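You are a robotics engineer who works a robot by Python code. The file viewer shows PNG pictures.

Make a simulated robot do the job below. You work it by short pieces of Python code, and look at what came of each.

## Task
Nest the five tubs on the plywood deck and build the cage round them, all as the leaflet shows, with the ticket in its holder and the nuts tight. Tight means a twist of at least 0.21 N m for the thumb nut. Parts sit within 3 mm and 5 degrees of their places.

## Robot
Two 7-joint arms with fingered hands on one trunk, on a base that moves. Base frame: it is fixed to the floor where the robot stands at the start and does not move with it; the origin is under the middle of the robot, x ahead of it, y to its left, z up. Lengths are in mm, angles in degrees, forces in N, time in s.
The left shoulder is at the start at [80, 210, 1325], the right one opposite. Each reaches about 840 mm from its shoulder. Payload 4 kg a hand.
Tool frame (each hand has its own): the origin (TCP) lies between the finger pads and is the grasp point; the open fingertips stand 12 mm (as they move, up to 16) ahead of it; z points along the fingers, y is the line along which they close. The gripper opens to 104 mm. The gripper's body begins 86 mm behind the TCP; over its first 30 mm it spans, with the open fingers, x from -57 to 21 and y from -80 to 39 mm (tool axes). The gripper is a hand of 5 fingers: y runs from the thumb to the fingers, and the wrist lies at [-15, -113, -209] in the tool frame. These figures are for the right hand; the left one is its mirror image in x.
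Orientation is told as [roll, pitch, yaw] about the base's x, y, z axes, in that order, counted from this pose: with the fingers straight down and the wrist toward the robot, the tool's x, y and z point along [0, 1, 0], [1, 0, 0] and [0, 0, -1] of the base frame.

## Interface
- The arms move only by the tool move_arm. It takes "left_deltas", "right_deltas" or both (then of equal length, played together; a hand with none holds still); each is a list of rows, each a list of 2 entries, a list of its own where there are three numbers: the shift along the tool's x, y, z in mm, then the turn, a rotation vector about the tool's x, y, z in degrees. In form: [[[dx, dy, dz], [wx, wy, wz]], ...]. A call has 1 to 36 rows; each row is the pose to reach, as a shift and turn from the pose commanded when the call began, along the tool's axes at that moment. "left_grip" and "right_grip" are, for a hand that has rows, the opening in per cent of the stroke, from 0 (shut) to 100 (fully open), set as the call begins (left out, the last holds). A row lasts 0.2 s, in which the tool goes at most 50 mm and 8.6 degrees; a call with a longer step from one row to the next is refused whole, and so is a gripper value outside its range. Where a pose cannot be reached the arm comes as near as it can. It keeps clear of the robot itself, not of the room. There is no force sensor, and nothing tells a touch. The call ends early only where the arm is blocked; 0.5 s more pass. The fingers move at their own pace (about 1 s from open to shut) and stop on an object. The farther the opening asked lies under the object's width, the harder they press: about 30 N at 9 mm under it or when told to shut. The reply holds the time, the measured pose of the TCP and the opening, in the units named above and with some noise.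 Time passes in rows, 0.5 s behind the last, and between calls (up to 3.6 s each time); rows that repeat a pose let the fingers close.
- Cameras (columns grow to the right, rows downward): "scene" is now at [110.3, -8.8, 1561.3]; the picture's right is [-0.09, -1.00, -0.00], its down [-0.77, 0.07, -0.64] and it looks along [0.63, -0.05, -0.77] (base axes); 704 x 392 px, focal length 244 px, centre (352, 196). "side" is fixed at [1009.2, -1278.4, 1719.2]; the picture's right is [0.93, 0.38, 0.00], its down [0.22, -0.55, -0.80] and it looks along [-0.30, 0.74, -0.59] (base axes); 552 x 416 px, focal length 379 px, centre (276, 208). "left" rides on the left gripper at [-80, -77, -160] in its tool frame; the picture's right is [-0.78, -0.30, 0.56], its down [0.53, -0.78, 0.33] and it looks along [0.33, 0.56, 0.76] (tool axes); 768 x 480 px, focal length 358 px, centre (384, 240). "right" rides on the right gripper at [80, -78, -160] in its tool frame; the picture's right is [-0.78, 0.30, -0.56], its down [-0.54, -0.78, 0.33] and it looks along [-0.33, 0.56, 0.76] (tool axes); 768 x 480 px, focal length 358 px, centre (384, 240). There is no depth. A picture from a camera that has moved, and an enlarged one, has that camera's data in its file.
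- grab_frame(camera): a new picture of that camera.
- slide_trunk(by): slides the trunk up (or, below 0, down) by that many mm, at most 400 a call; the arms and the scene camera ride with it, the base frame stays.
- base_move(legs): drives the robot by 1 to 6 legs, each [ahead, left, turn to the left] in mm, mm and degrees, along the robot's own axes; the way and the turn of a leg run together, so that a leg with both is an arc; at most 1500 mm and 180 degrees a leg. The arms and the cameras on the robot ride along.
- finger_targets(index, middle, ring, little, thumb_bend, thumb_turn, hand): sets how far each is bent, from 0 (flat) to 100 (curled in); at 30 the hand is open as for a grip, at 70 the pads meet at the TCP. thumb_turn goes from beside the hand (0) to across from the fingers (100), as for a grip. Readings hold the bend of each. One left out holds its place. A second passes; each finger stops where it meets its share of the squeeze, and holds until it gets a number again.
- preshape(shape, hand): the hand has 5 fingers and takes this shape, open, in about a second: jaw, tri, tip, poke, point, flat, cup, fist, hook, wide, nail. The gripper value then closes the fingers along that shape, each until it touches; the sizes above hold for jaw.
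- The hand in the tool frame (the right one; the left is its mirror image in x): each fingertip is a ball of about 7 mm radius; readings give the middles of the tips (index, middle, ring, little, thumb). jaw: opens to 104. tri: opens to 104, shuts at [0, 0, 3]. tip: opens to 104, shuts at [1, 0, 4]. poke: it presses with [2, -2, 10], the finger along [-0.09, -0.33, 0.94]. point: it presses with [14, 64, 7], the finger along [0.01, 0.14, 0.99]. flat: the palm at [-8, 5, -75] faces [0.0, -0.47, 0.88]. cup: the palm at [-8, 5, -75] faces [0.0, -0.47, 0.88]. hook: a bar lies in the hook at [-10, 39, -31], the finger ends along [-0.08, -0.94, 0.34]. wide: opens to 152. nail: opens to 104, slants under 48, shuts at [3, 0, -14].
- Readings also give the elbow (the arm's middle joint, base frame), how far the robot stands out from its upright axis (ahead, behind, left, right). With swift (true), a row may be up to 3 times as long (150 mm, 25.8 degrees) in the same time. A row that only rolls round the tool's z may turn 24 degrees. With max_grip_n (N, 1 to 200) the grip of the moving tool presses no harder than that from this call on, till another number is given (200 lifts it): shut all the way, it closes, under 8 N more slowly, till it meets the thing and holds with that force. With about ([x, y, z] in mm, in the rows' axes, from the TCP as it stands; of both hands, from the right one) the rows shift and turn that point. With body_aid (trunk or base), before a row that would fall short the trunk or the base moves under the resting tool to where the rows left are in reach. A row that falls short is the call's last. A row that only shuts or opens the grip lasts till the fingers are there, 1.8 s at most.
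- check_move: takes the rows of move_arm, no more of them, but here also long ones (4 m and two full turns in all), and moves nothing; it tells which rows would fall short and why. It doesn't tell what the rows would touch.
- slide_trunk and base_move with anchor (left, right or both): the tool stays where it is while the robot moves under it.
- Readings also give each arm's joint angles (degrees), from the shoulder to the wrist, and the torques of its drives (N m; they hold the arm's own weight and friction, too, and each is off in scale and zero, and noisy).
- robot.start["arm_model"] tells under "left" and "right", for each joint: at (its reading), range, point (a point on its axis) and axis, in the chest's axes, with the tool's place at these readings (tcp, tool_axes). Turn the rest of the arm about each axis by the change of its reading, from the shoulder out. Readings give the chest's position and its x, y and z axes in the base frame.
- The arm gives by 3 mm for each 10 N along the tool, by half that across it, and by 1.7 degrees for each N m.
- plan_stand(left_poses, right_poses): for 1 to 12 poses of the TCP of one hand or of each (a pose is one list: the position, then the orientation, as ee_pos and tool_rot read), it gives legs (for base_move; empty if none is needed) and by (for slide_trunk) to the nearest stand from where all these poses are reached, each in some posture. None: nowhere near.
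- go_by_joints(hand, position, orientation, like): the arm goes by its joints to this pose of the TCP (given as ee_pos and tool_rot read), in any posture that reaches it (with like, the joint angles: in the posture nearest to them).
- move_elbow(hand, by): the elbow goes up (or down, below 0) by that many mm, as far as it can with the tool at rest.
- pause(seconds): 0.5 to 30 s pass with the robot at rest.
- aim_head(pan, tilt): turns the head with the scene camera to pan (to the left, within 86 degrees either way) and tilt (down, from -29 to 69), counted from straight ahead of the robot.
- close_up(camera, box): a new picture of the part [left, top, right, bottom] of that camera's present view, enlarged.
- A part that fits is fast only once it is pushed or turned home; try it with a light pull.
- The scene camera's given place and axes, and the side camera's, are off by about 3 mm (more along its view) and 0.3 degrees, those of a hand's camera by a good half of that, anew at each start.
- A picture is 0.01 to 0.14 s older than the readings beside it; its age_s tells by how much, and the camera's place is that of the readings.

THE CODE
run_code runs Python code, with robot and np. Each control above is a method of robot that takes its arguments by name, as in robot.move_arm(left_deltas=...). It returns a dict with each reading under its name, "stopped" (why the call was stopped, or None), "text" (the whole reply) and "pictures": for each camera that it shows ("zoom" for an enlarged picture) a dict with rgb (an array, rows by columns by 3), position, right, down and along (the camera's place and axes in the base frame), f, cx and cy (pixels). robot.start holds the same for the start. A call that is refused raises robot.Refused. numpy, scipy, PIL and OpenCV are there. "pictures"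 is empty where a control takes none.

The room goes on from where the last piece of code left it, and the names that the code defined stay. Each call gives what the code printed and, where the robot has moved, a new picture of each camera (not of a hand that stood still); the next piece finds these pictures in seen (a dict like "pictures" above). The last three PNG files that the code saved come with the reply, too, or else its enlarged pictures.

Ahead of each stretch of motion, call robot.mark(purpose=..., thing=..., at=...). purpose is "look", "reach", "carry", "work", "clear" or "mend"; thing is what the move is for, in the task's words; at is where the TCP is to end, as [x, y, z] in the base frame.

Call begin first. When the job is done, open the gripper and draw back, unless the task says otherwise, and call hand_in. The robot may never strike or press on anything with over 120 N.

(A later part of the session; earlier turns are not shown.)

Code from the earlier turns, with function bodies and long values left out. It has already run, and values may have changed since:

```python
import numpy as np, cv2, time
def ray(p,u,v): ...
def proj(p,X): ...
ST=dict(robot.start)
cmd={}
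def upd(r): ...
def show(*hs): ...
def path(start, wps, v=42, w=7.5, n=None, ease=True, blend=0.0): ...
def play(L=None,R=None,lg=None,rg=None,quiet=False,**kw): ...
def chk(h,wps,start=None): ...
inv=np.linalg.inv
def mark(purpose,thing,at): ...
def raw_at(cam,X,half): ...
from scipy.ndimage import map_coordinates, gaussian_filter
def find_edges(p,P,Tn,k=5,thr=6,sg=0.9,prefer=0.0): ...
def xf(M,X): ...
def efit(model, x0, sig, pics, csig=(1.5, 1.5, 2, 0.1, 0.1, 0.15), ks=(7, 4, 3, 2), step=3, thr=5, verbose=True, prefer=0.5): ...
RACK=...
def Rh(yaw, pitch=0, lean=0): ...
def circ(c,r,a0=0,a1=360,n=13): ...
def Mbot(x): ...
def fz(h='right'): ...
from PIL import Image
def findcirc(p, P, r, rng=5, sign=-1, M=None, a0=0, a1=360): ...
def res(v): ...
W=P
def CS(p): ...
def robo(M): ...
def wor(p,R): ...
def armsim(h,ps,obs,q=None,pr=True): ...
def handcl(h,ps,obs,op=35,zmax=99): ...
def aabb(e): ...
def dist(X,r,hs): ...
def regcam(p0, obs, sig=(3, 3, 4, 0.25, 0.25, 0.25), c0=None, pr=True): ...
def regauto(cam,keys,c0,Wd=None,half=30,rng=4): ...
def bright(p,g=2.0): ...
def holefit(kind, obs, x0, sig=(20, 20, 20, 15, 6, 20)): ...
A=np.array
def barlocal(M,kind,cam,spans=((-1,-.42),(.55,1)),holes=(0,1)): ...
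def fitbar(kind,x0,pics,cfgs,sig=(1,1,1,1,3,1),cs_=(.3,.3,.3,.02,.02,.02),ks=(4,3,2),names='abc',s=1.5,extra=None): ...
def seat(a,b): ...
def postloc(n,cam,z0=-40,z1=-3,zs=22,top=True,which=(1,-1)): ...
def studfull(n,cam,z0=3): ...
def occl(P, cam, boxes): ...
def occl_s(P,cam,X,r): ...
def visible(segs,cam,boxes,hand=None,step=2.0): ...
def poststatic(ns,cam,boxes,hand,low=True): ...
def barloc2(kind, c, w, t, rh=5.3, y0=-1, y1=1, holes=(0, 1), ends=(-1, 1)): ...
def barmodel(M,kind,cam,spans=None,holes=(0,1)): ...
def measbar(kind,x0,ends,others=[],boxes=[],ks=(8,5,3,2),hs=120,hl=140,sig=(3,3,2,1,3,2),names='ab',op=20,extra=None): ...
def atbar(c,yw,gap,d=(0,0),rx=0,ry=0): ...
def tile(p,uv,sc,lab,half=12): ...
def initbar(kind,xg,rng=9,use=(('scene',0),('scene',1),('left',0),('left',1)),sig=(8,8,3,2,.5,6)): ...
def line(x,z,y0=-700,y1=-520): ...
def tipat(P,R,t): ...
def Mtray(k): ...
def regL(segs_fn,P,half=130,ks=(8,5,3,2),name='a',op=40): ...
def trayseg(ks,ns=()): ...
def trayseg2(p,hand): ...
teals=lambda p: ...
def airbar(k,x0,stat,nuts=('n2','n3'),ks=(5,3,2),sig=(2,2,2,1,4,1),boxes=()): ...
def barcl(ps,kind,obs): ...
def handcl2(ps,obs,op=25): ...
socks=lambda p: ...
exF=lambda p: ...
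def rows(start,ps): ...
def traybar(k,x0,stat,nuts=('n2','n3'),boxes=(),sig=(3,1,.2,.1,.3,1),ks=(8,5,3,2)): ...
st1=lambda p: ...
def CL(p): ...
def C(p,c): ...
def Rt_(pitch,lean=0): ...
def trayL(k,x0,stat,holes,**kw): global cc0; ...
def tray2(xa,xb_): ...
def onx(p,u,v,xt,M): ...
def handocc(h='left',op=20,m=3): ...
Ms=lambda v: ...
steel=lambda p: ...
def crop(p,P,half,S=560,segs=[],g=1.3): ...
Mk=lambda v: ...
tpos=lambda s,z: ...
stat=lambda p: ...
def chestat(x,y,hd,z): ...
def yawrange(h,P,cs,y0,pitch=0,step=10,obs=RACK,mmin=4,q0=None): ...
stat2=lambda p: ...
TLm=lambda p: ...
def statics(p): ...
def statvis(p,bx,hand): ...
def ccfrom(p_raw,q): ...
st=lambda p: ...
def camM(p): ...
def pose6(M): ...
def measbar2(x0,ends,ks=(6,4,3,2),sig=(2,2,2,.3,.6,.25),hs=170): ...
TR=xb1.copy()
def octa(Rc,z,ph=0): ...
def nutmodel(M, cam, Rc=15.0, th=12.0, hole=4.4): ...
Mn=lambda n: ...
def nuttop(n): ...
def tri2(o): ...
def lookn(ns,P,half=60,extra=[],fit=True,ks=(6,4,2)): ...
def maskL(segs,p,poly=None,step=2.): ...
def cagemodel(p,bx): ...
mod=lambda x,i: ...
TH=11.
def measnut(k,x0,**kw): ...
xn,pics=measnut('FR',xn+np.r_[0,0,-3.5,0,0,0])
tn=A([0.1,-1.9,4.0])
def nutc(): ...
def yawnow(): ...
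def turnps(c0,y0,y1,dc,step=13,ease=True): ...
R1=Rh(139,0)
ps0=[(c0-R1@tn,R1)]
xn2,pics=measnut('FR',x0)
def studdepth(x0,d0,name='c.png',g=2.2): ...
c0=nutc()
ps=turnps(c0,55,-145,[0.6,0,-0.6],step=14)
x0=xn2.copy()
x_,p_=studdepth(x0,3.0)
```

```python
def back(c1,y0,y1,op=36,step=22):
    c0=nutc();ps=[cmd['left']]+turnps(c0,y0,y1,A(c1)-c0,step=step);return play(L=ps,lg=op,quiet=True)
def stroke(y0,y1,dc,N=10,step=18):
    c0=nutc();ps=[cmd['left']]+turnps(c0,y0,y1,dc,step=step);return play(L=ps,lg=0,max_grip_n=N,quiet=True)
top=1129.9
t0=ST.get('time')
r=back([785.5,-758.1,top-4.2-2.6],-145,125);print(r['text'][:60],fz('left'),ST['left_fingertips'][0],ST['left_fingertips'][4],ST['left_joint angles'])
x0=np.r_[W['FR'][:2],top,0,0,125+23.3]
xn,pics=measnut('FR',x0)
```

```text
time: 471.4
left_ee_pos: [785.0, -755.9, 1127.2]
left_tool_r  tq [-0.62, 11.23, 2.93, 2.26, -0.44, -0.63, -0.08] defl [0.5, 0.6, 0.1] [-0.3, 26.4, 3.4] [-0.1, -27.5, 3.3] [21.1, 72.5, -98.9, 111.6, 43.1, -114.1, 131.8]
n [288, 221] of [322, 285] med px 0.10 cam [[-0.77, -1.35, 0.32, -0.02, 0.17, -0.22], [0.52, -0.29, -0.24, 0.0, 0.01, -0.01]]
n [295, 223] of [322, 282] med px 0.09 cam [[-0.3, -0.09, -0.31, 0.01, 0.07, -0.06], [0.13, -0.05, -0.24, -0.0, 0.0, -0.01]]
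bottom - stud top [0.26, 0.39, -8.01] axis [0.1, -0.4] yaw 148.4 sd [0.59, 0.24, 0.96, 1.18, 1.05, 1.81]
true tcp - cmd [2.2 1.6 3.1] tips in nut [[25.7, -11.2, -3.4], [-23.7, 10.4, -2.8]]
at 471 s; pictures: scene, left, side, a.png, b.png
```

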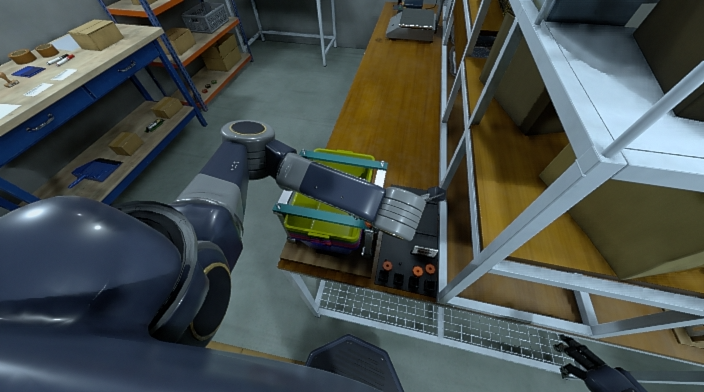

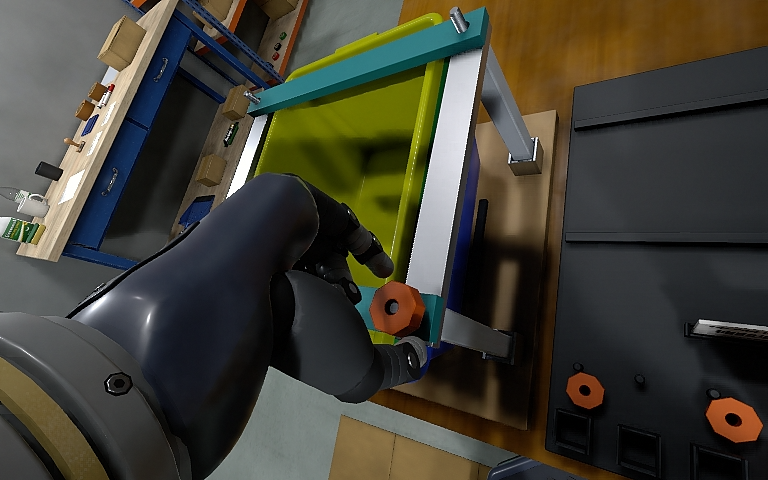

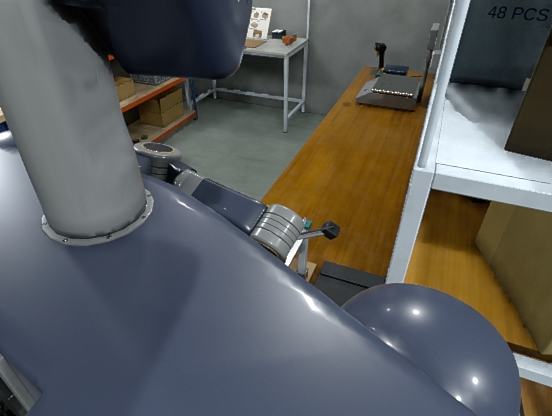

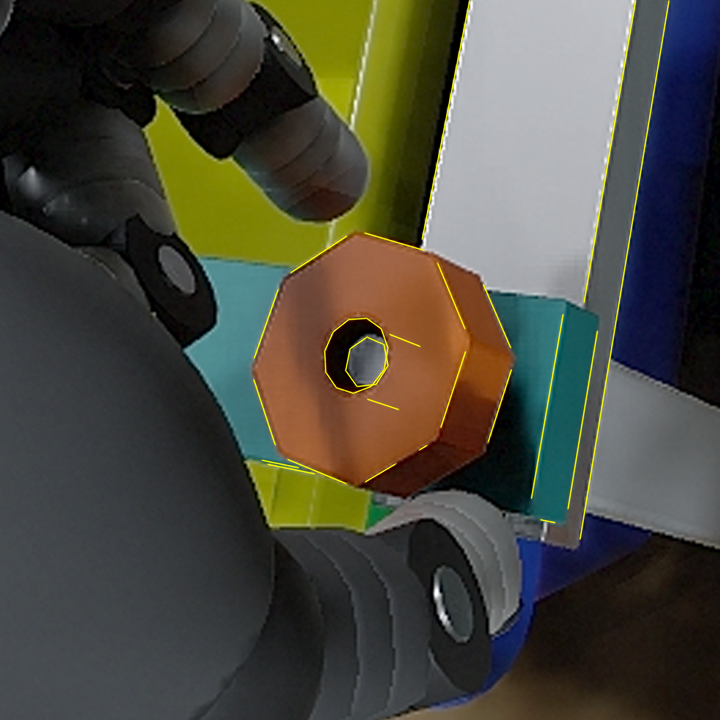

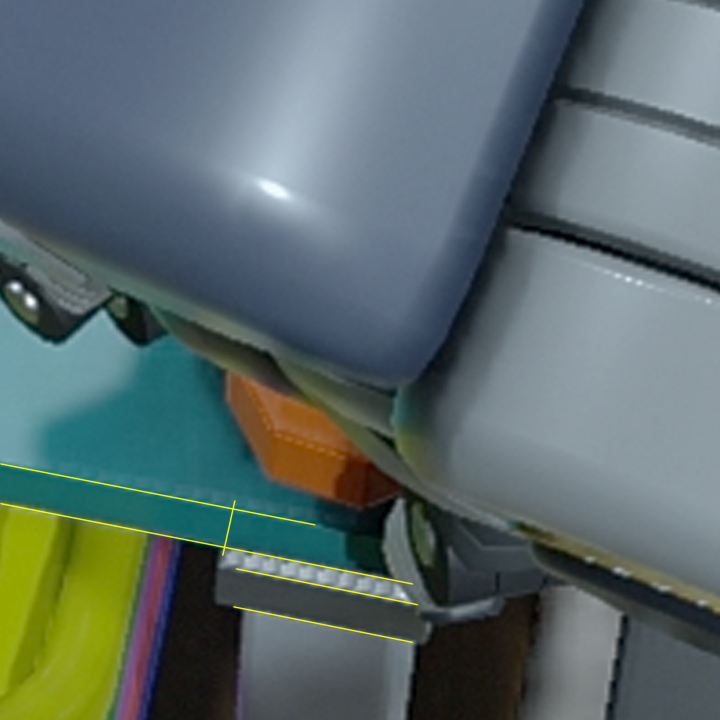

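```python
def okrows(ps,h='left'):
    r=robot.check_move(**{h+'_deltas':rows(cmd[h],ps)});ok=r['text'].startswith('every row')
    if not ok: print(r['text'][:600])
    return ok
def stroke(y0,y1,dc,N=10,step=17):
    c0=nutc();ps=[cmd['left']]+turnps(c0,y0,y1,dc,step=step)
    if not okrows(ps): return None
    return play(L=ps,lg=0,max_grip_n=N,quiet=True)
r=stroke(125,-145,[0.6,0.7,-0.95]);print(r['text'][:14],fz('left'),ST['left_fingertips'][0],ST['left_fingertips'][4],ST['left_joint angles'])
x0=np.r_[W['FR'][:2],top-.95,0,0,-145+23.3]
x_,p_=studdepth(x0,2.05);print(x_.round(2))
```

```text
time: 477.3
le  tq [-0.14, 13.33, 3.1, 0.78, 0.04, -0.78, 0.01] defl [0.1, -1.9, 1.4] [0.2, 17.6, 4.4] [1.4, -20.9, 2.7] [9.5, 89.8, -108.6, 76.4, 106.9, -105.9, -159.2]
[ 788.5 -756.8 1128.3   -0.1   -0.3 -121.3]
at 477 s; pictures: scene, left, side, c.png
```

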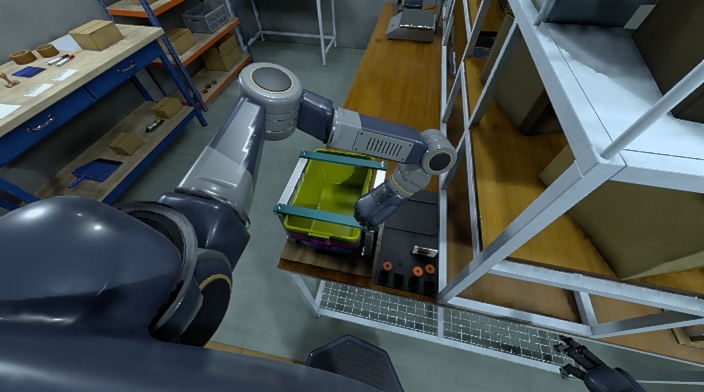

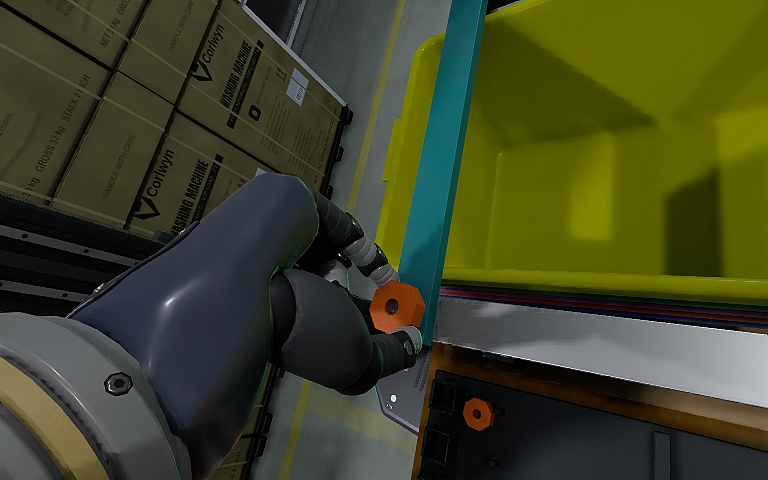

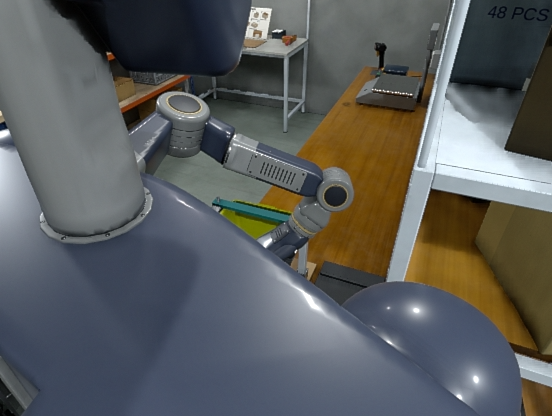

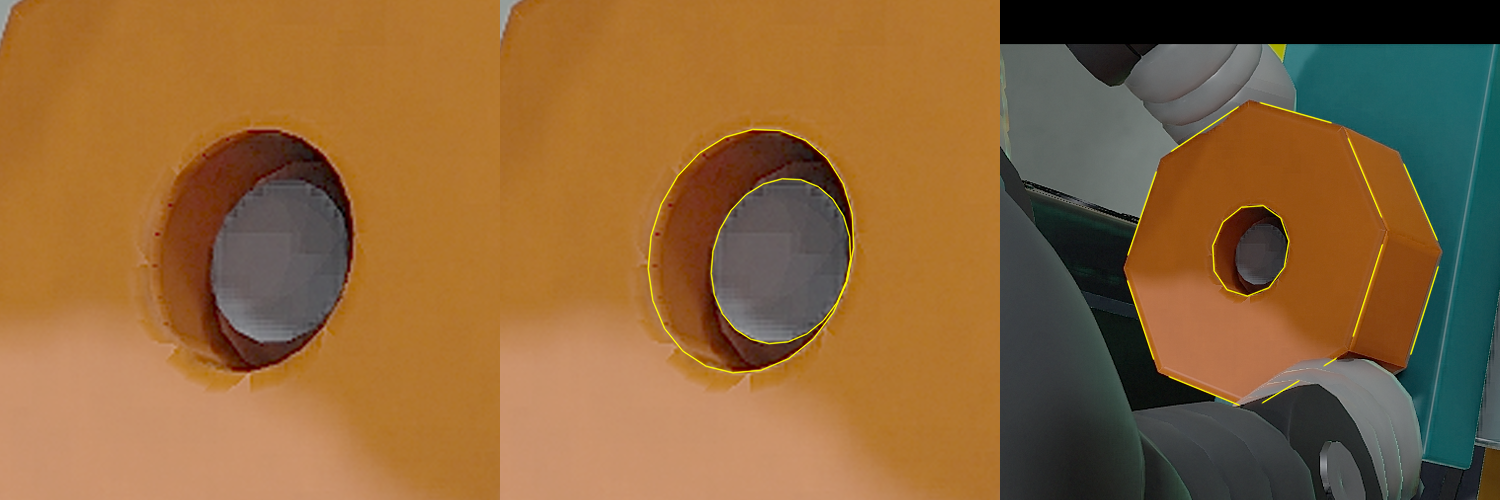

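```python
top=1128.95
DW=A([2.4,1.3,2.8])
tt=A([-0.1,-57.8,1.5]);YC=-10;RC=10.5
Rk=Rh(YC,0);ax=W['FR'][:2]
def thumbat(a,z,r=RC): return tipat([ax[0]+r*np.cos(np.radians(a)),ax[1]+r*np.sin(np.radians(a)),z],Rk,tt)
a0=YC+90
hv=thumbat(a0,top+12)
p0,R_=cmd['left']
ps=[cmd['left']]+path(cmd['left'],[(p0+[0,0,14],R_)],n=1,ease=False)
n=8;st=np.ones(n);st[0]=.6;st[-1]=.5;t=np.cumsum(st)/st.sum()
pa_=p0+[0,0,14]
ps+=[(pa_+(hv[0]-pa_)*s+[0,0,4*np.sin(np.pi*s)],Rh(-145+(YC+145)*s,0)) for s in t]
armsim('left',ps,RACK);print(okrows(ps))
mark('work','thumb nut',hv[0])
r=play(L=ps,lg=100);print(r['text'][:14],fz('left'),ST['left_fingertips'],ST['left_bend'])
HPo=A([(-50,312),(75,306),(160,258),(245,170),(302,168),(345,195),(380,215),(378,240),(350,240),(365,290),(395,355),(440,390),(456,410),(454,442),(420,440),(380,405),(275,375),(243,424),(208,530),(-50,530)],np.float32)
x0=np.r_[ax,top,0,0,-121.5]
xn,pics=measnut('FR',x0,poly=HPo)
```

```text
[(8, 127), (7, 119), (7, 124), (9, 139), (14, 161), (20, 186), (28, 212), (38, 233), (48, 247), (49, 248)] [ 42.  69. -89.  98.  92. -63. -39.] elbow [ 455. -831. 1325.] wrist [ 737. -722. 1352.]
True
Traceback (most recent call last):
  File "code308", line 15, in <module>
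    r=play(L=ps,lg=100);print(r['text'][:14],fz('left'),ST['left_fingertips'],ST['left_bend'])
  File "code4", line 47, in play
    r=upd(robot.move_arm(**a))
          ~~~~~~~~~~~~~~^^^^^
Refused: row 3 steps farther than a row can; nothing moved
at 477 s; pictures: scene, side
```

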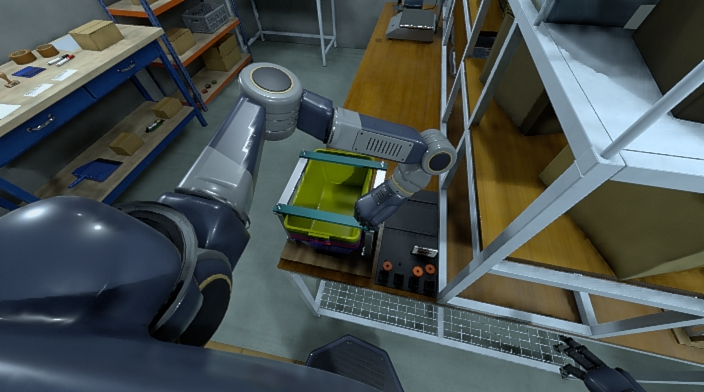

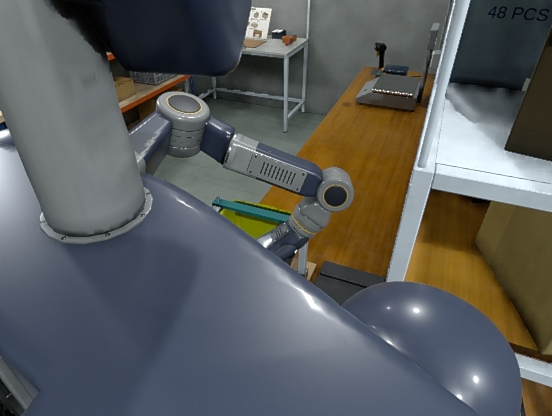

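```python
YC=-65;Rk=Rh(YC,0);a0=YC+90
hv=thumbat(a0,top+12)
p0,R_=cmd['left'];c0=nutc()
ps=[cmd['left']]+turnps(c0,-145,-115,[0,0,0],step=18,ease=False)
pa_=ps[-1][0];n=7;st=np.ones(n);st[-1]=.6;t=np.cumsum(st)/st.sum()
ps+=[(pa_+(hv[0]-pa_)*A([s**1.3,s**1.3,min(1,2.6*s)])+[0,0,3*np.sin(np.pi*s)],Rh(-115+(YC+115)*s,0)) for s in t]
armsim('left',ps,RACK);print(okrows(ps),[xf(wor(*p),tt).round().tolist() for p in ps])
mark('work','thumb nut',hv[0])
r=play(L=ps,lg=100);print(r['text'][:14],fz('left'),ST['left_fingertips'],ST['left_bend'])
HPo=A([(-50,312),(75,306),(160,258),(245,170),(302,168),(345,195),(380,215),(378,240),(350,240),(365,290),(395,355),(440,390),(456,410),(454,442),(420,440),(380,405),(275,375),(243,424),(208,530),(-50,530)],np.float32)
x0=np.r_[ax,top,0,0,-121.5]
xn,pics=measnut('FR',x0,poly=HPo)
```

```text
[(8, 127), (9, 140), (10, 158), (11, 163), (13, 168), (15, 174), (19, 183), (22, 191), (26, 200), (28, 204)] [ 30.  75. -90.  88. 112. -87. -89.] elbow [ 500. -794. 1351.] wrist [ 787. -695. 1352.]
True [[834.0, -724.0, 1127.0], [824.0, -713.0, 1127.0], [812.0, -705.0, 1127.0], [808.0, -707.0, 1134.0], [805.0, -711.0, 1141.0], [802.0, -717.0, 1144.0], [800.0, -725.0, 1144.0], [798.0, -734.0, 1143.0], [797.0, -745.0, 1142.0], [797.0, -752.0, 1141.0]]
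left pos [819.1, -805.6, 1140.9] rot [0.1, -0.1, -64.7] w 98.3 | cmd [ 819.2 -805.6 1139.7] [  0.   0. -65.] q [29.7, 85.7, -102.3, 88.5, 123.9, -76.7, -94.1] elbow [488.5, -793.4, 1413.6]
time: 484.7
le  tq [-0.15, 11.74, 4.06, 1.42, 0.58, 0.03, -0.06] defl [-0.1, 0.0, 1.2] [[-0.2, 58.7, 2.1], [8.1, -4.0, -47.0], [25.2, -6.4, -54.4], [35.7, -8.0, -62.1], [-0.2, -59.3, 1.7]] [30.0, 93.0, 95.0, 96.0, 34.0, 97.0]
n [167, 322] of [218, 465] med px 0.15 cam [[-0.26, 0.51, 0.54, 0.11, 0.01, 0.09], [0.25, 0.01, -0.54, 0.0, 0.01, 0.09]]
n [172, 318] of [218, 465] med px 0.15 cam [[0.07, 0.17, -0.08, 0.05, -0.02, -0.0], [-0.03, -0.03, -0.35, 0.0, 0.0, 0.02]]
bottom - stud top [0.2, 0.11, -9.01] axis [0.2, 0.4] yaw -121.6 sd [0.16, 0.13, 0.32, 1.27, 1.1, 1.66]
true tcp - cmd [2.4 3.1 2.3] tips in nut [[54.0, 102.1, 10.6], [-10.4, 3.2, 11.3]]
at 485 s; pictures: scene, left, side, a.png, b.png
```

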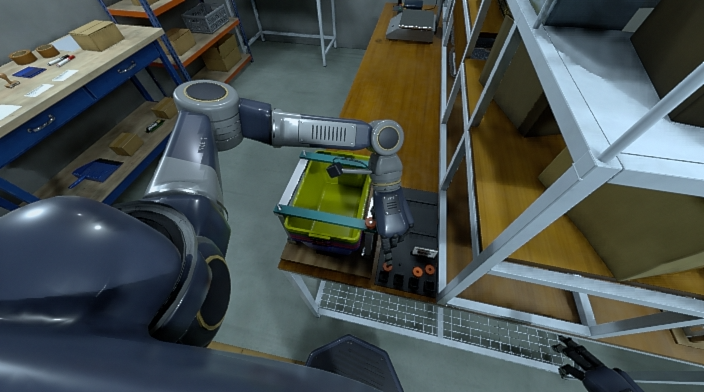

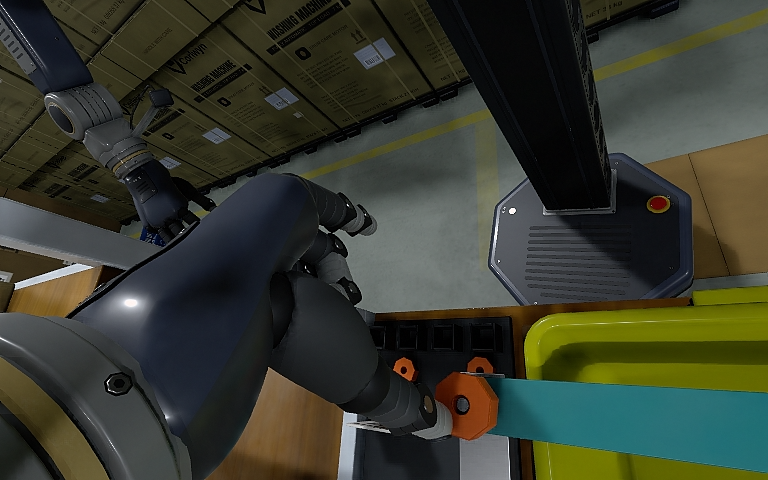

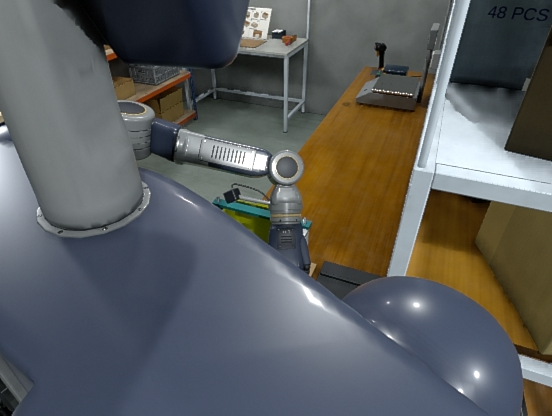

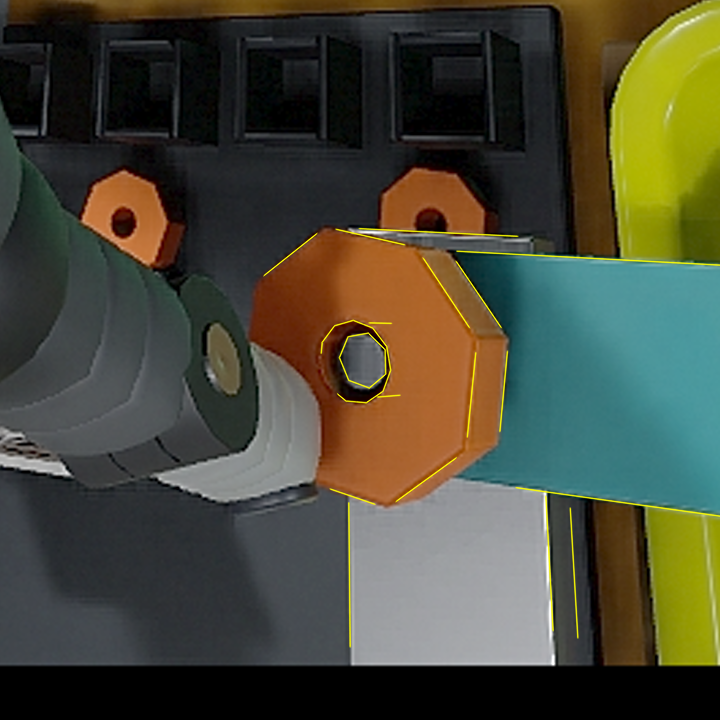

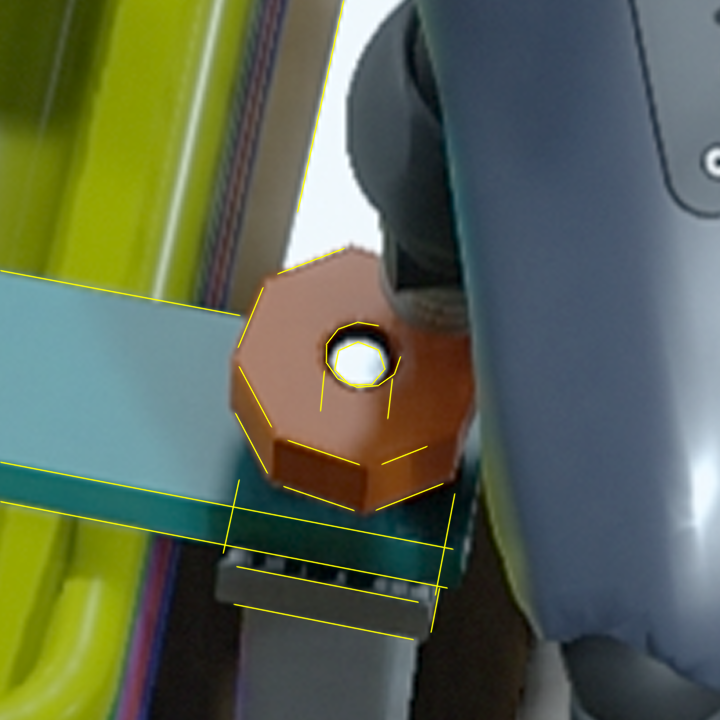

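```python
tt=A([-0.2,-59.6,1.7]);DW=A([2.4,3.1,2.3]);ax=A([787.8,-756.3]);RC=10.3
q0_=A(ST['left_joint torques'])
dn=thumbat(a0,top+5.7)
r=play(L=path(cmd['left'],[dn],n=3,ease=False));print(fz('left'),(A(ST['left_joint torques'])-q0_).round(2),ST['left_fingertips'][4],ST['left_bend'])
xn,pics=measnut('FR',xn,poly=HPo)
```

```text
left pos [820.6, -809.5, 1134.5] rot [-0.2, 0.1, -64.8] w 103.9 | cmd [ 820.3 -808.9 1134.1] [  0.   0. -65.] q [29.4, 85.1, -102.7, 88.9, 123.0, -75.9, -93.8] elbow [488.9, -790.4, 1413.4]
 tq [-0.95, 11.55, 3.36, 1.38, 0.45, 0.19, -0.03] defl [0.3, -0.6, 0.4] [-0.8 -0.2 -0.7 -0.  -0.1  0.2  0. ] [0.5, -60.8, 1.5] [30.0, 93.0, 95.0, 96.0, 33.0, 97.0]
n [159, 329] of [200, 455] med px 0.15 cam [[-0.46, 0.09, -0.17, -0.1, -0.15, -0.06], [0.5, -0.37, -0.33, 0.01, 0.0, 0.02]]
n [149, 320] of [203, 449] med px 0.14 cam [[0.19, -0.12, -0.14, -0.02, -0.07, 0.01], [0.04, -0.03, -0.26, 0.0, -0.0, 0.0]]
bottom - stud top [-0.07, -0.03, -8.96] axis [3.4, 0.6] yaw -121.6 sd [0.16, 0.15, 0.38, 1.23, 1.15, 1.7]
true tcp - cmd [1.5 2.1 2.7] tips in nut [[57.9, 103.8, 8.0], [-8.0, 4.2, 7.0]]
at 486 s; pictures: scene, left, side, a.png, b.png
```

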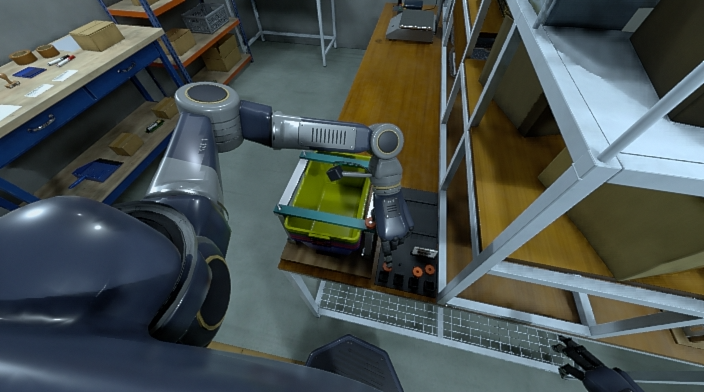

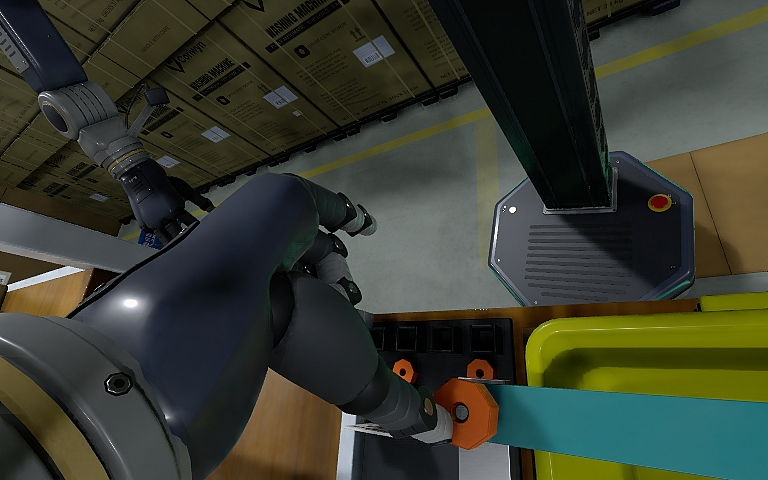

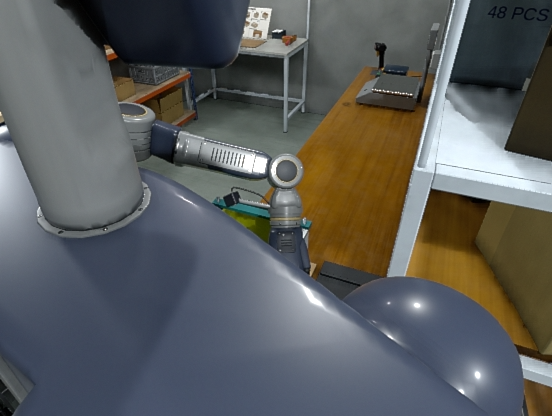

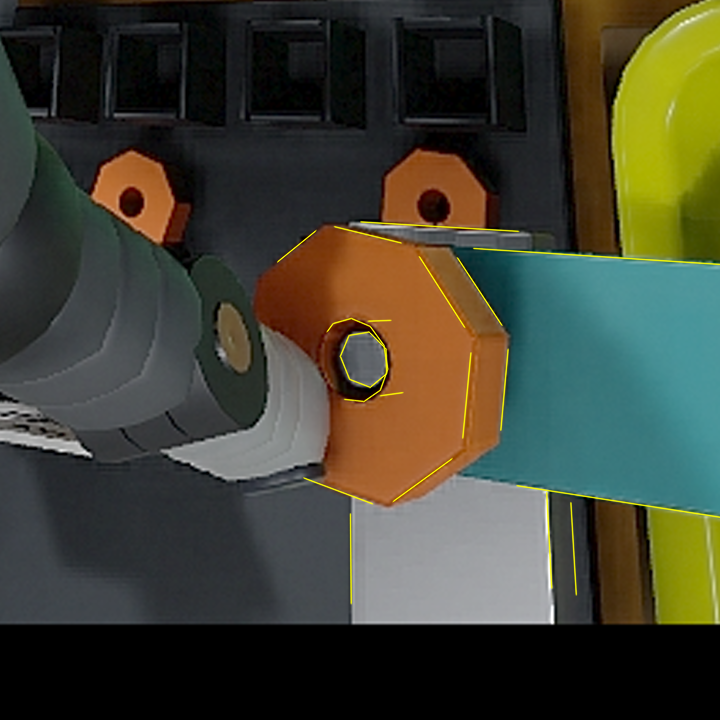

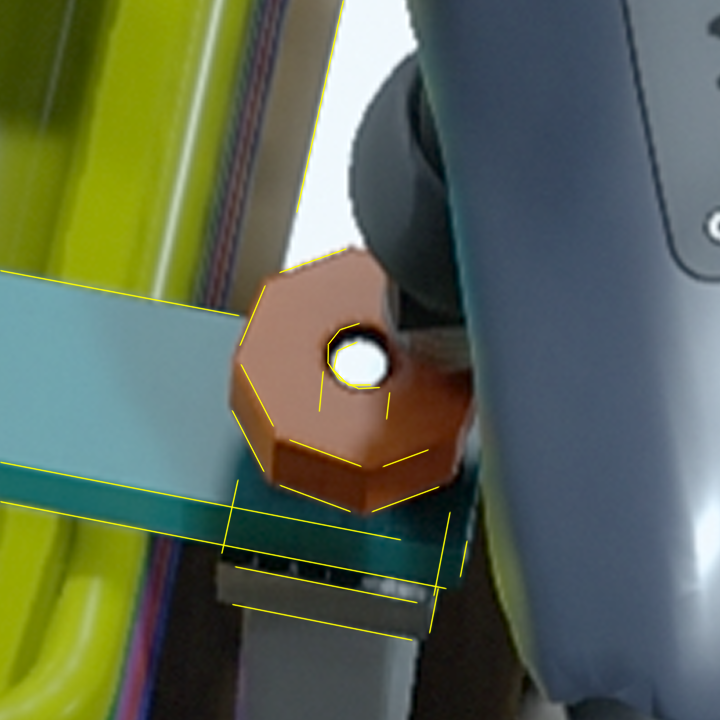

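```python
def orbit(a_0,z0,turns,r=10.8,per=10,pitch=1.25):
    n=int(round(turns*per))+1;st=np.ones(n);st[0]=.5;st[-1]=.5;t=np.cumsum(st)/st.sum()*turns
    return [thumbat(a_0-360*s,z0-pitch*s,r) for s in t]
ax=A([788.6,-756.3])
zc=top+4.5
ps=[thumbat(a0,zc,10.5)]+orbit(a0,zc,2)
r=play(L=ps);print(r['text'][:14],fz('left'),(A(ST['left_joint torques'])-q0_).round(2),ST['left_fingertips'][4],ST['left_bend'])
pa=CS(raw_at('scene',W['FR'],40));pb=C(raw_at('left',W['FR'],30),'left')
ims=[crop(p,W['FR']+[0,0,0],30,S=640,g=1.5,segs=[circ(W['FR'],3,0,360,12)])[1] for p in(pa,pb)];Image.fromarray(np.hstack(ims)).save('a.png')
```

```text
left pos [821.4, -809.6, 1134.1] rot [0.0, 1.0, -64.7] w 95.7 | cmd [ 821.4 -808.8 1130.4] [  0.   0. -65.] q [29.2, 84.5, -102.7, 88.9, 121.5, -75.6, -93.2] elbow [488.0, -794.9, 1408.3]
time: 490.5
le  tq [-0.78, 9.27, 1.92, 1.64, 0.34, 0.58, -0.1] defl [0.0, -0.8, 3.7] [-0.6 -2.5 -2.1  0.2 -0.2  0.6 -0. ] [-2.3, -59.3, 1.2] [30.0, 93.0, 95.0, 96.0, 38.0, 96.0]
at 493 s; pictures: scene, left, side, a.png
```

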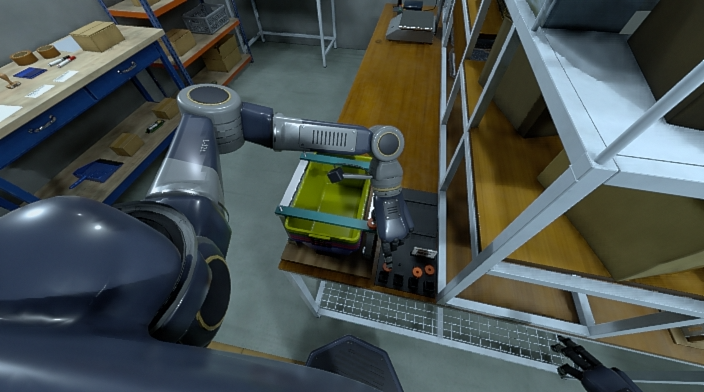

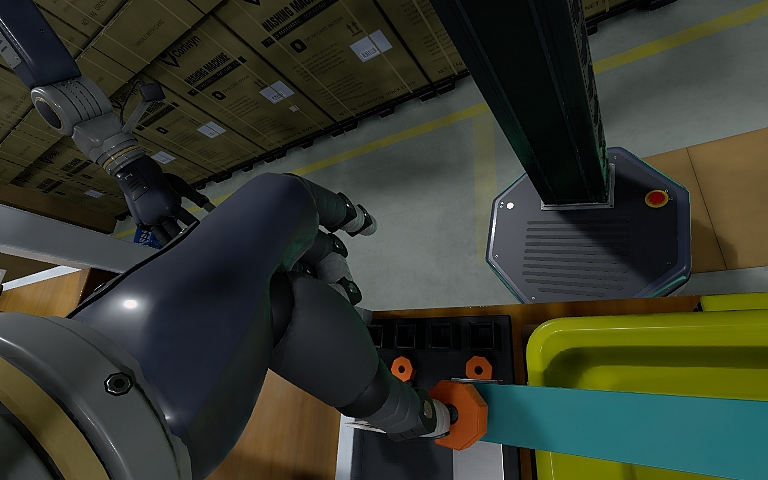

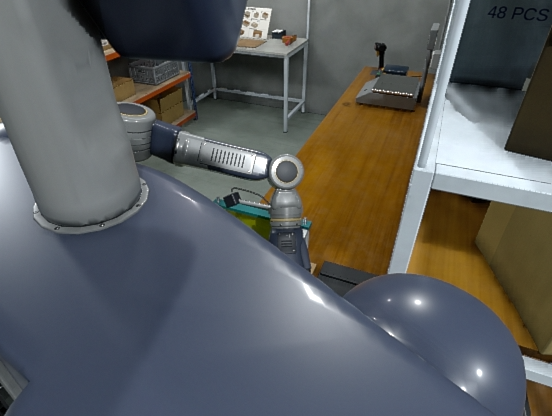

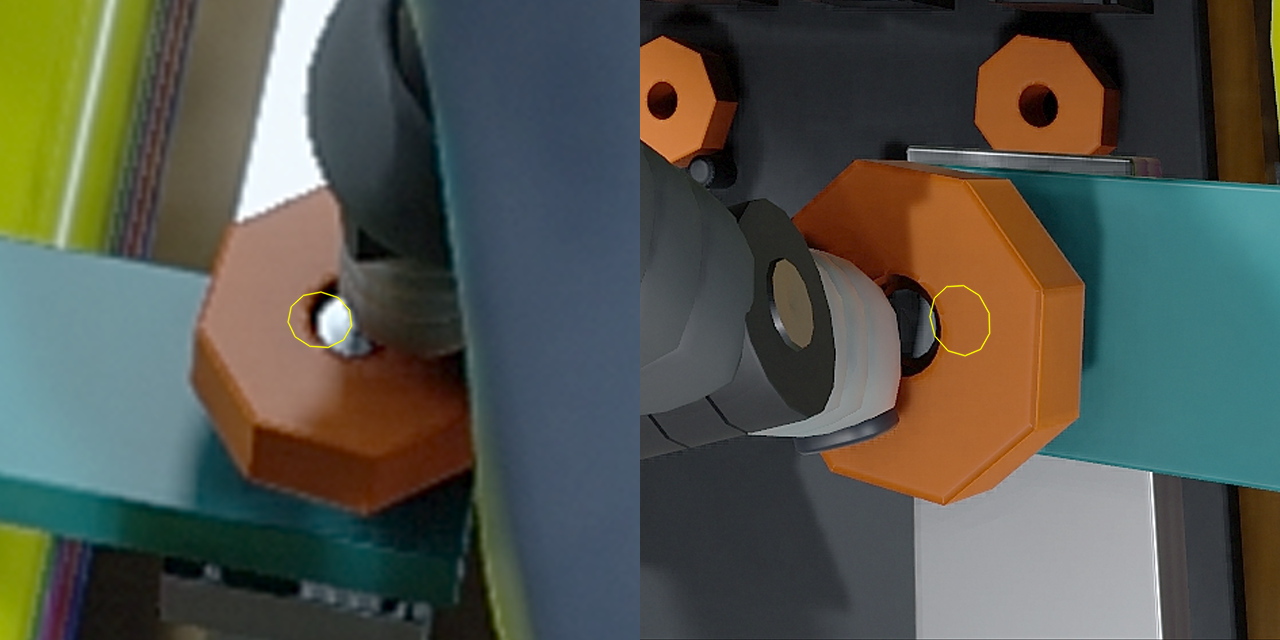

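```python
DW=A([2.3,1.8,2.7])
cN_=A([W['FR'][0]+1.0,W['FR'][1],top-4.2])-DW
p0,R_=cmd['left'];Y1=-25;Rr=Rh(Y1,0);pe_=cN_-Rr@tn
n=6;t=np.arange(1,n+1)/n
ps=[(p0+[0,0,9],R_)]+[(p0+(pe_-p0)*A([s,s,0])+[0,0,(12*(1-max(0,(s-.5)/.5))+(pe_[2]-p0[2])*max(0,(s-.5)/.5))],Rh(YC+(Y1-YC)*s,0)) for s in t]
ps+=turnps(cN_,Y1,125,[0,0,0],step=20)
print([xf(wor(*p),tt).round().tolist() for p in ps[:8]]);print(okrows(ps))
mark('mend','thumb nut',ps[-1][0])
r=play(L=ps);print(r['text'][:14],fz('left'))
x0=np.r_[W['FR'][0]+1.5,W['FR'][1],top,0,0,140]
pb=C(raw_at('left',W['FR'],40),'left');pa=CS(raw_at('scene',W['FR'],50))
ims=[crop(p,W['FR'],34,S=640,g=1.5,segs=nutmodel(Mbot(x0),p,th=TH)+barmodel(Mbot(TR),'t',p))[1] for p in(pa,pb)];Image.fromarray(np.hstack(ims)).save('a.png')
```

```text
[[798.0, -753.0, 1140.0], [787.0, -748.0, 1143.0], [775.0, -744.0, 1143.0], [765.0, -740.0, 1143.0], [755.0, -737.0, 1138.0], [745.0, -734.0, 1132.0], [736.0, -732.0, 1127.0], [733.0, -743.0, 1127.0]]
True
left pos [786.8, -757.5, 1126.3] rot [-0.2, 0.0, 125.3] w 98.5 | cmd [ 785.3 -756.6 1126. ] [  0.   0. 125.] q [21.4, 67.8, -97.0, 111.1, 38.1, -116.4, 128.9] elbow [531.4, -798.3, 1324.8]
time: 499.8
le  tq [-0.49, 9.52, 2.83, 2.28, -0.46, -0.74, -0.06] defl [1.5, -0.9, 0.2]
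at 500 s; pictures: scene, left, side, a.png
```

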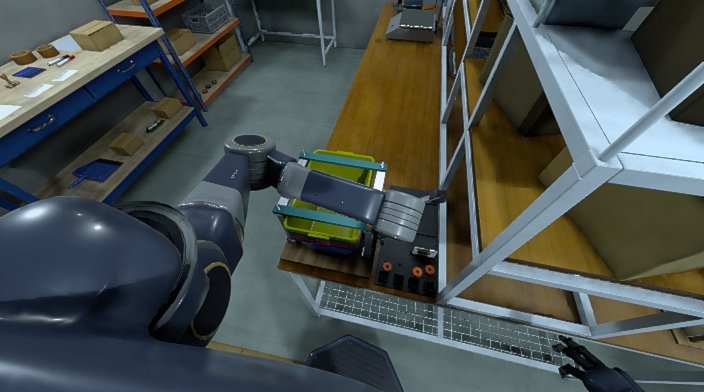

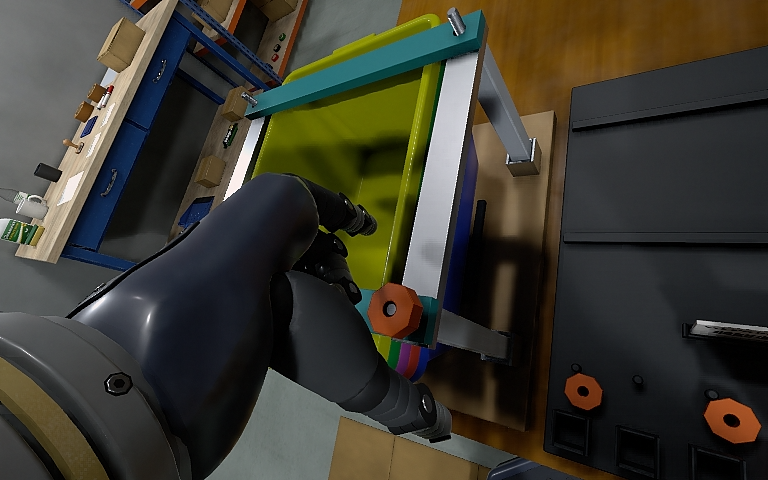

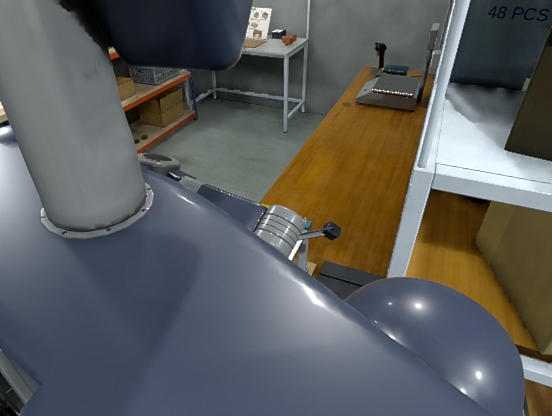

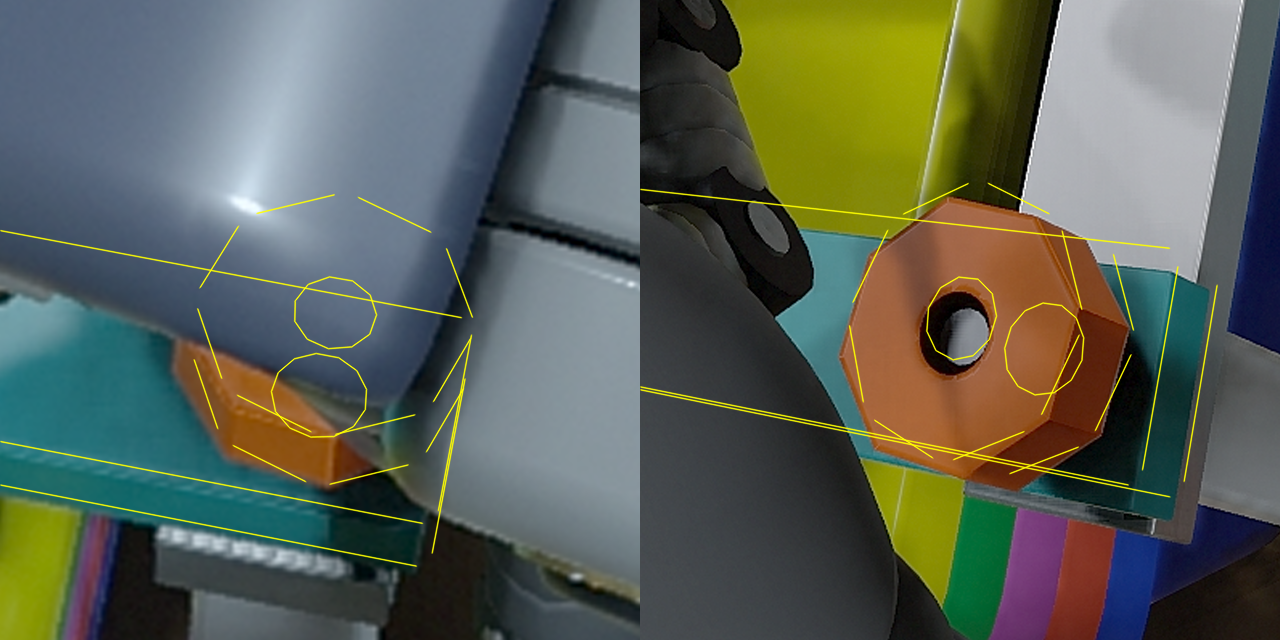

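```python
from scipy.ndimage import map_coordinates
def nutdepth(k,yawh,dexp,ph=23.3,name='c.png'):
    # nut pose from the hand camera, then the stud's tip along its axis
    Mh=wor(*cmd['left']);P=xf(Mh,tn)+[0,0,3.5];p=C(raw_at('left',P,22),'left')
    rgb=p['rgb'].astype(float);m=((rgb[...,0]>1.45*rgb[...,1])&(rgb[...,1]>1.05*rgb[...,2])&(rgb[...,0]>25)).astype('uint8')
    m=cv2.morphologyEx(m,cv2.MORPH_OPEN,np.ones((5,5),'uint8'));n_,lab,st_,cen=cv2.connectedComponentsWithStats(m);j=1+np.argmax(st_[1:,4]);ys,xs=np.nonzero(lab==j)
    best=None
    for dp in(0,-15,15):
        x0=np.r_[P,0,0,yawh+ph+dp];M=Mbot(x0);U=proj(p,xf(M,np.vstack([octa(15,0),octa(15,-TH)])))
        sh=A([(xs.min()+xs.max())/2-(U[:,0].min()+U[:,0].max())/2,ys.min()-U[:,1].min()]);dd=(P-p['position'])@p['along']/p['f']
        x0[:3]+=dd*(sh[0]*A(p['right'])+sh[1]*A(p['down']));M=Mbot(x0)
        loc=[xf(inv(M),S) for S in maskL(nutmodel(M,p,th=TH)[:-1 if dexp<.8 else None],p,step=.7)]
        x,pp,sd=efit(lambda x,i:[xf(Mbot(x),S) for S in loc],x0,[1,1,1,1,1,8],[p],csig=(.01,)*6,ks=(12,8,4,2),step=.7,verbose=False)
        Pp=np.vstack([np.linspace(*xf(Mbot(x),S[[0,-1]]),8) for S in loc if len(S)==2]);Tn=np.vstack([np.tile(Mbot(x)[:3,:3]@(S[-1]-S[0])/np.linalg.norm(S[-1]-S[0]),(8,1)) for S in loc if len(S)==2])
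        e,nr,ok=find_edges(pp[0],Pp,Tn,k=3,thr=5);sc=np.mean(np.where(ok,np.minimum(abs(((proj(p,Pp)-e)*nr).sum(1)),2),2))
        if best is None or sc<best[0]: best=(sc,x,loc)
    sc,x,loc=best;M=Mbot(x);g=gaussian_filter(255*(p['rgb']/255.)**(1/2.),(1,1,0));ds=np.arange(dexp-1.6,dexp+1.6,.04);S_=[]
    for d in ds:
        a=[proj(p,xf(M,circ([0,0,-d],r_,0,360,48))) for r_ in(2.82,3.18)]
        v=[np.stack([map_coordinates(g[...,c],[u[:,1]-.5,u[:,0]-.5],order=1) for c in range(3)],1) for u in a]
        S_.append(np.mean(np.minimum(np.linalg.norm(v[0]-v[1],axis=1),50)))
    d=ds[int(np.argmax(S_))]
    im=crop(p,x[:3],22,S=420,g=1.7,segs=[xf(M,S) for S in loc]+[xf(M,circ([0,0,-d],3,0,360,24))])[1]
    phase=(x[5]-yawh)%45
    print('  depth %.2f phase %.1f fit %.2f'%(d,phase,sc),'pos',x[:3].round(1),'tips',ST['left_fingertips'][0],ST['left_fingertips'][4],'q7tq',ST['left_joint torques'][6],'t',ST['time']);return d,phase,im
dep=2.05;ph=33;ims=[]
for i in range(3):
    if i>0: r=back([785.8,-758.1,1126.9+dep-4.2-2.7],-145,125)
    mark('work','thumb nut',nutc()+[0,0,3])
    r=stroke(125,-145,[0.3,0.7,-0.95])
    if r is None or r['stopped']: break
    d,ph,im=nutdepth('FR',-145,dep-.94,ph);ims.append(im);adv=dep-d;dep=d
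    if adv<0.72: break
Image.fromarray(np.hstack(ims)).save('a.png')
```

```text
left hand would fall short: row 8 (row 8: the arm would meet the robot's body; short by 1.0 mm and 13.0 degrees; another posture of the arm reaches the last pose; with body_aid the robot looks for a place from which the rows are in reach)
left fingertips at the last pose, as now bent (base frame): [[738.0, -793.0, 1123.0], [793.0, -764.0, 1173.0], [805.0, -776.0, 1181.0], [812.0, -784.0, 1188.0], [834.0, -725.0, 1125.0]]
Traceback (most recent call last):
  File "code313", line 34, in <module>
    Image.fromarray(np.hstack(ims)).save('a.png')
                    ~~~~~~~~~^^^^^
ValueError: need at least one array to concatenate
at 500 s; pictures: scene, side
```

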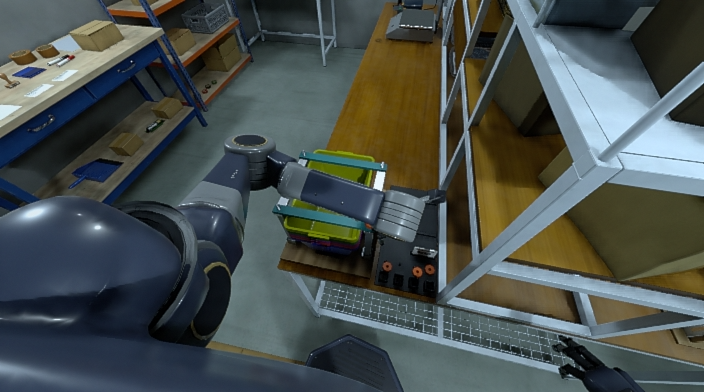

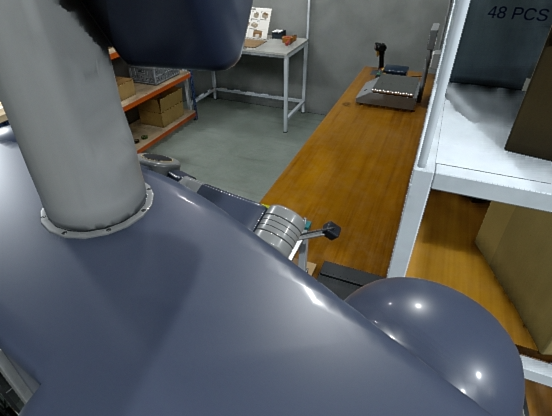

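```python
r=upd(robot.move_elbow(hand='left',by=130));show('left');print(ST['time'],r['stopped'])
dep=2.05;ph=33;ims=[]
for i in range(2):
    if i>0:
        r=back([785.8,-758.1,1126.9+dep-4.2-2.7],-145,125,step=15);show('left');print(ST['time'])
    mark('work','thumb nut',nutc()+[0,0,3])
    r=stroke(125,-145,[0.3,0.7,-0.95],step=15)
    if r is None or r['stopped']: break
    d,ph,im=nutdepth('FR',-145,dep-.94,ph);ims.append(im);adv=dep-d;dep=d;show('left')
    if adv<0.72: break
if ims: Image.fromarray(np.hstack(ims)).save('a.png')
```

```text
left pos [786.9, -755.7, 1126.1] rot [-0.1, 0.0, 125.2] w 98.5 | cmd [ 785.3 -756.6 1126. ] [  0.   0. 125.] q [14.3, 92.9, -114.5, 110.8, 61.3, -95.9, 146.2] elbow [567.1, -772.1, 1455.6]
501.0 None
left hand would fall short: row 8 (row 8: the arm would meet the robot's body; short by 0.0 mm and 10.0 degrees; another posture of the arm reaches the last pose; with body_aid the robot looks for a place from which the rows are in reach)
left fingertips at the last pose, as now bent (base frame): [[738.0, -793.0, 1123.0], [793.0, -764.0, 1173.0], [805.0, -776.0, 1181.0], [812.0, -784.0, 1188.0], [834.0, -725.0, 1125.0]]
at 501 s; pictures: scene, side
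```

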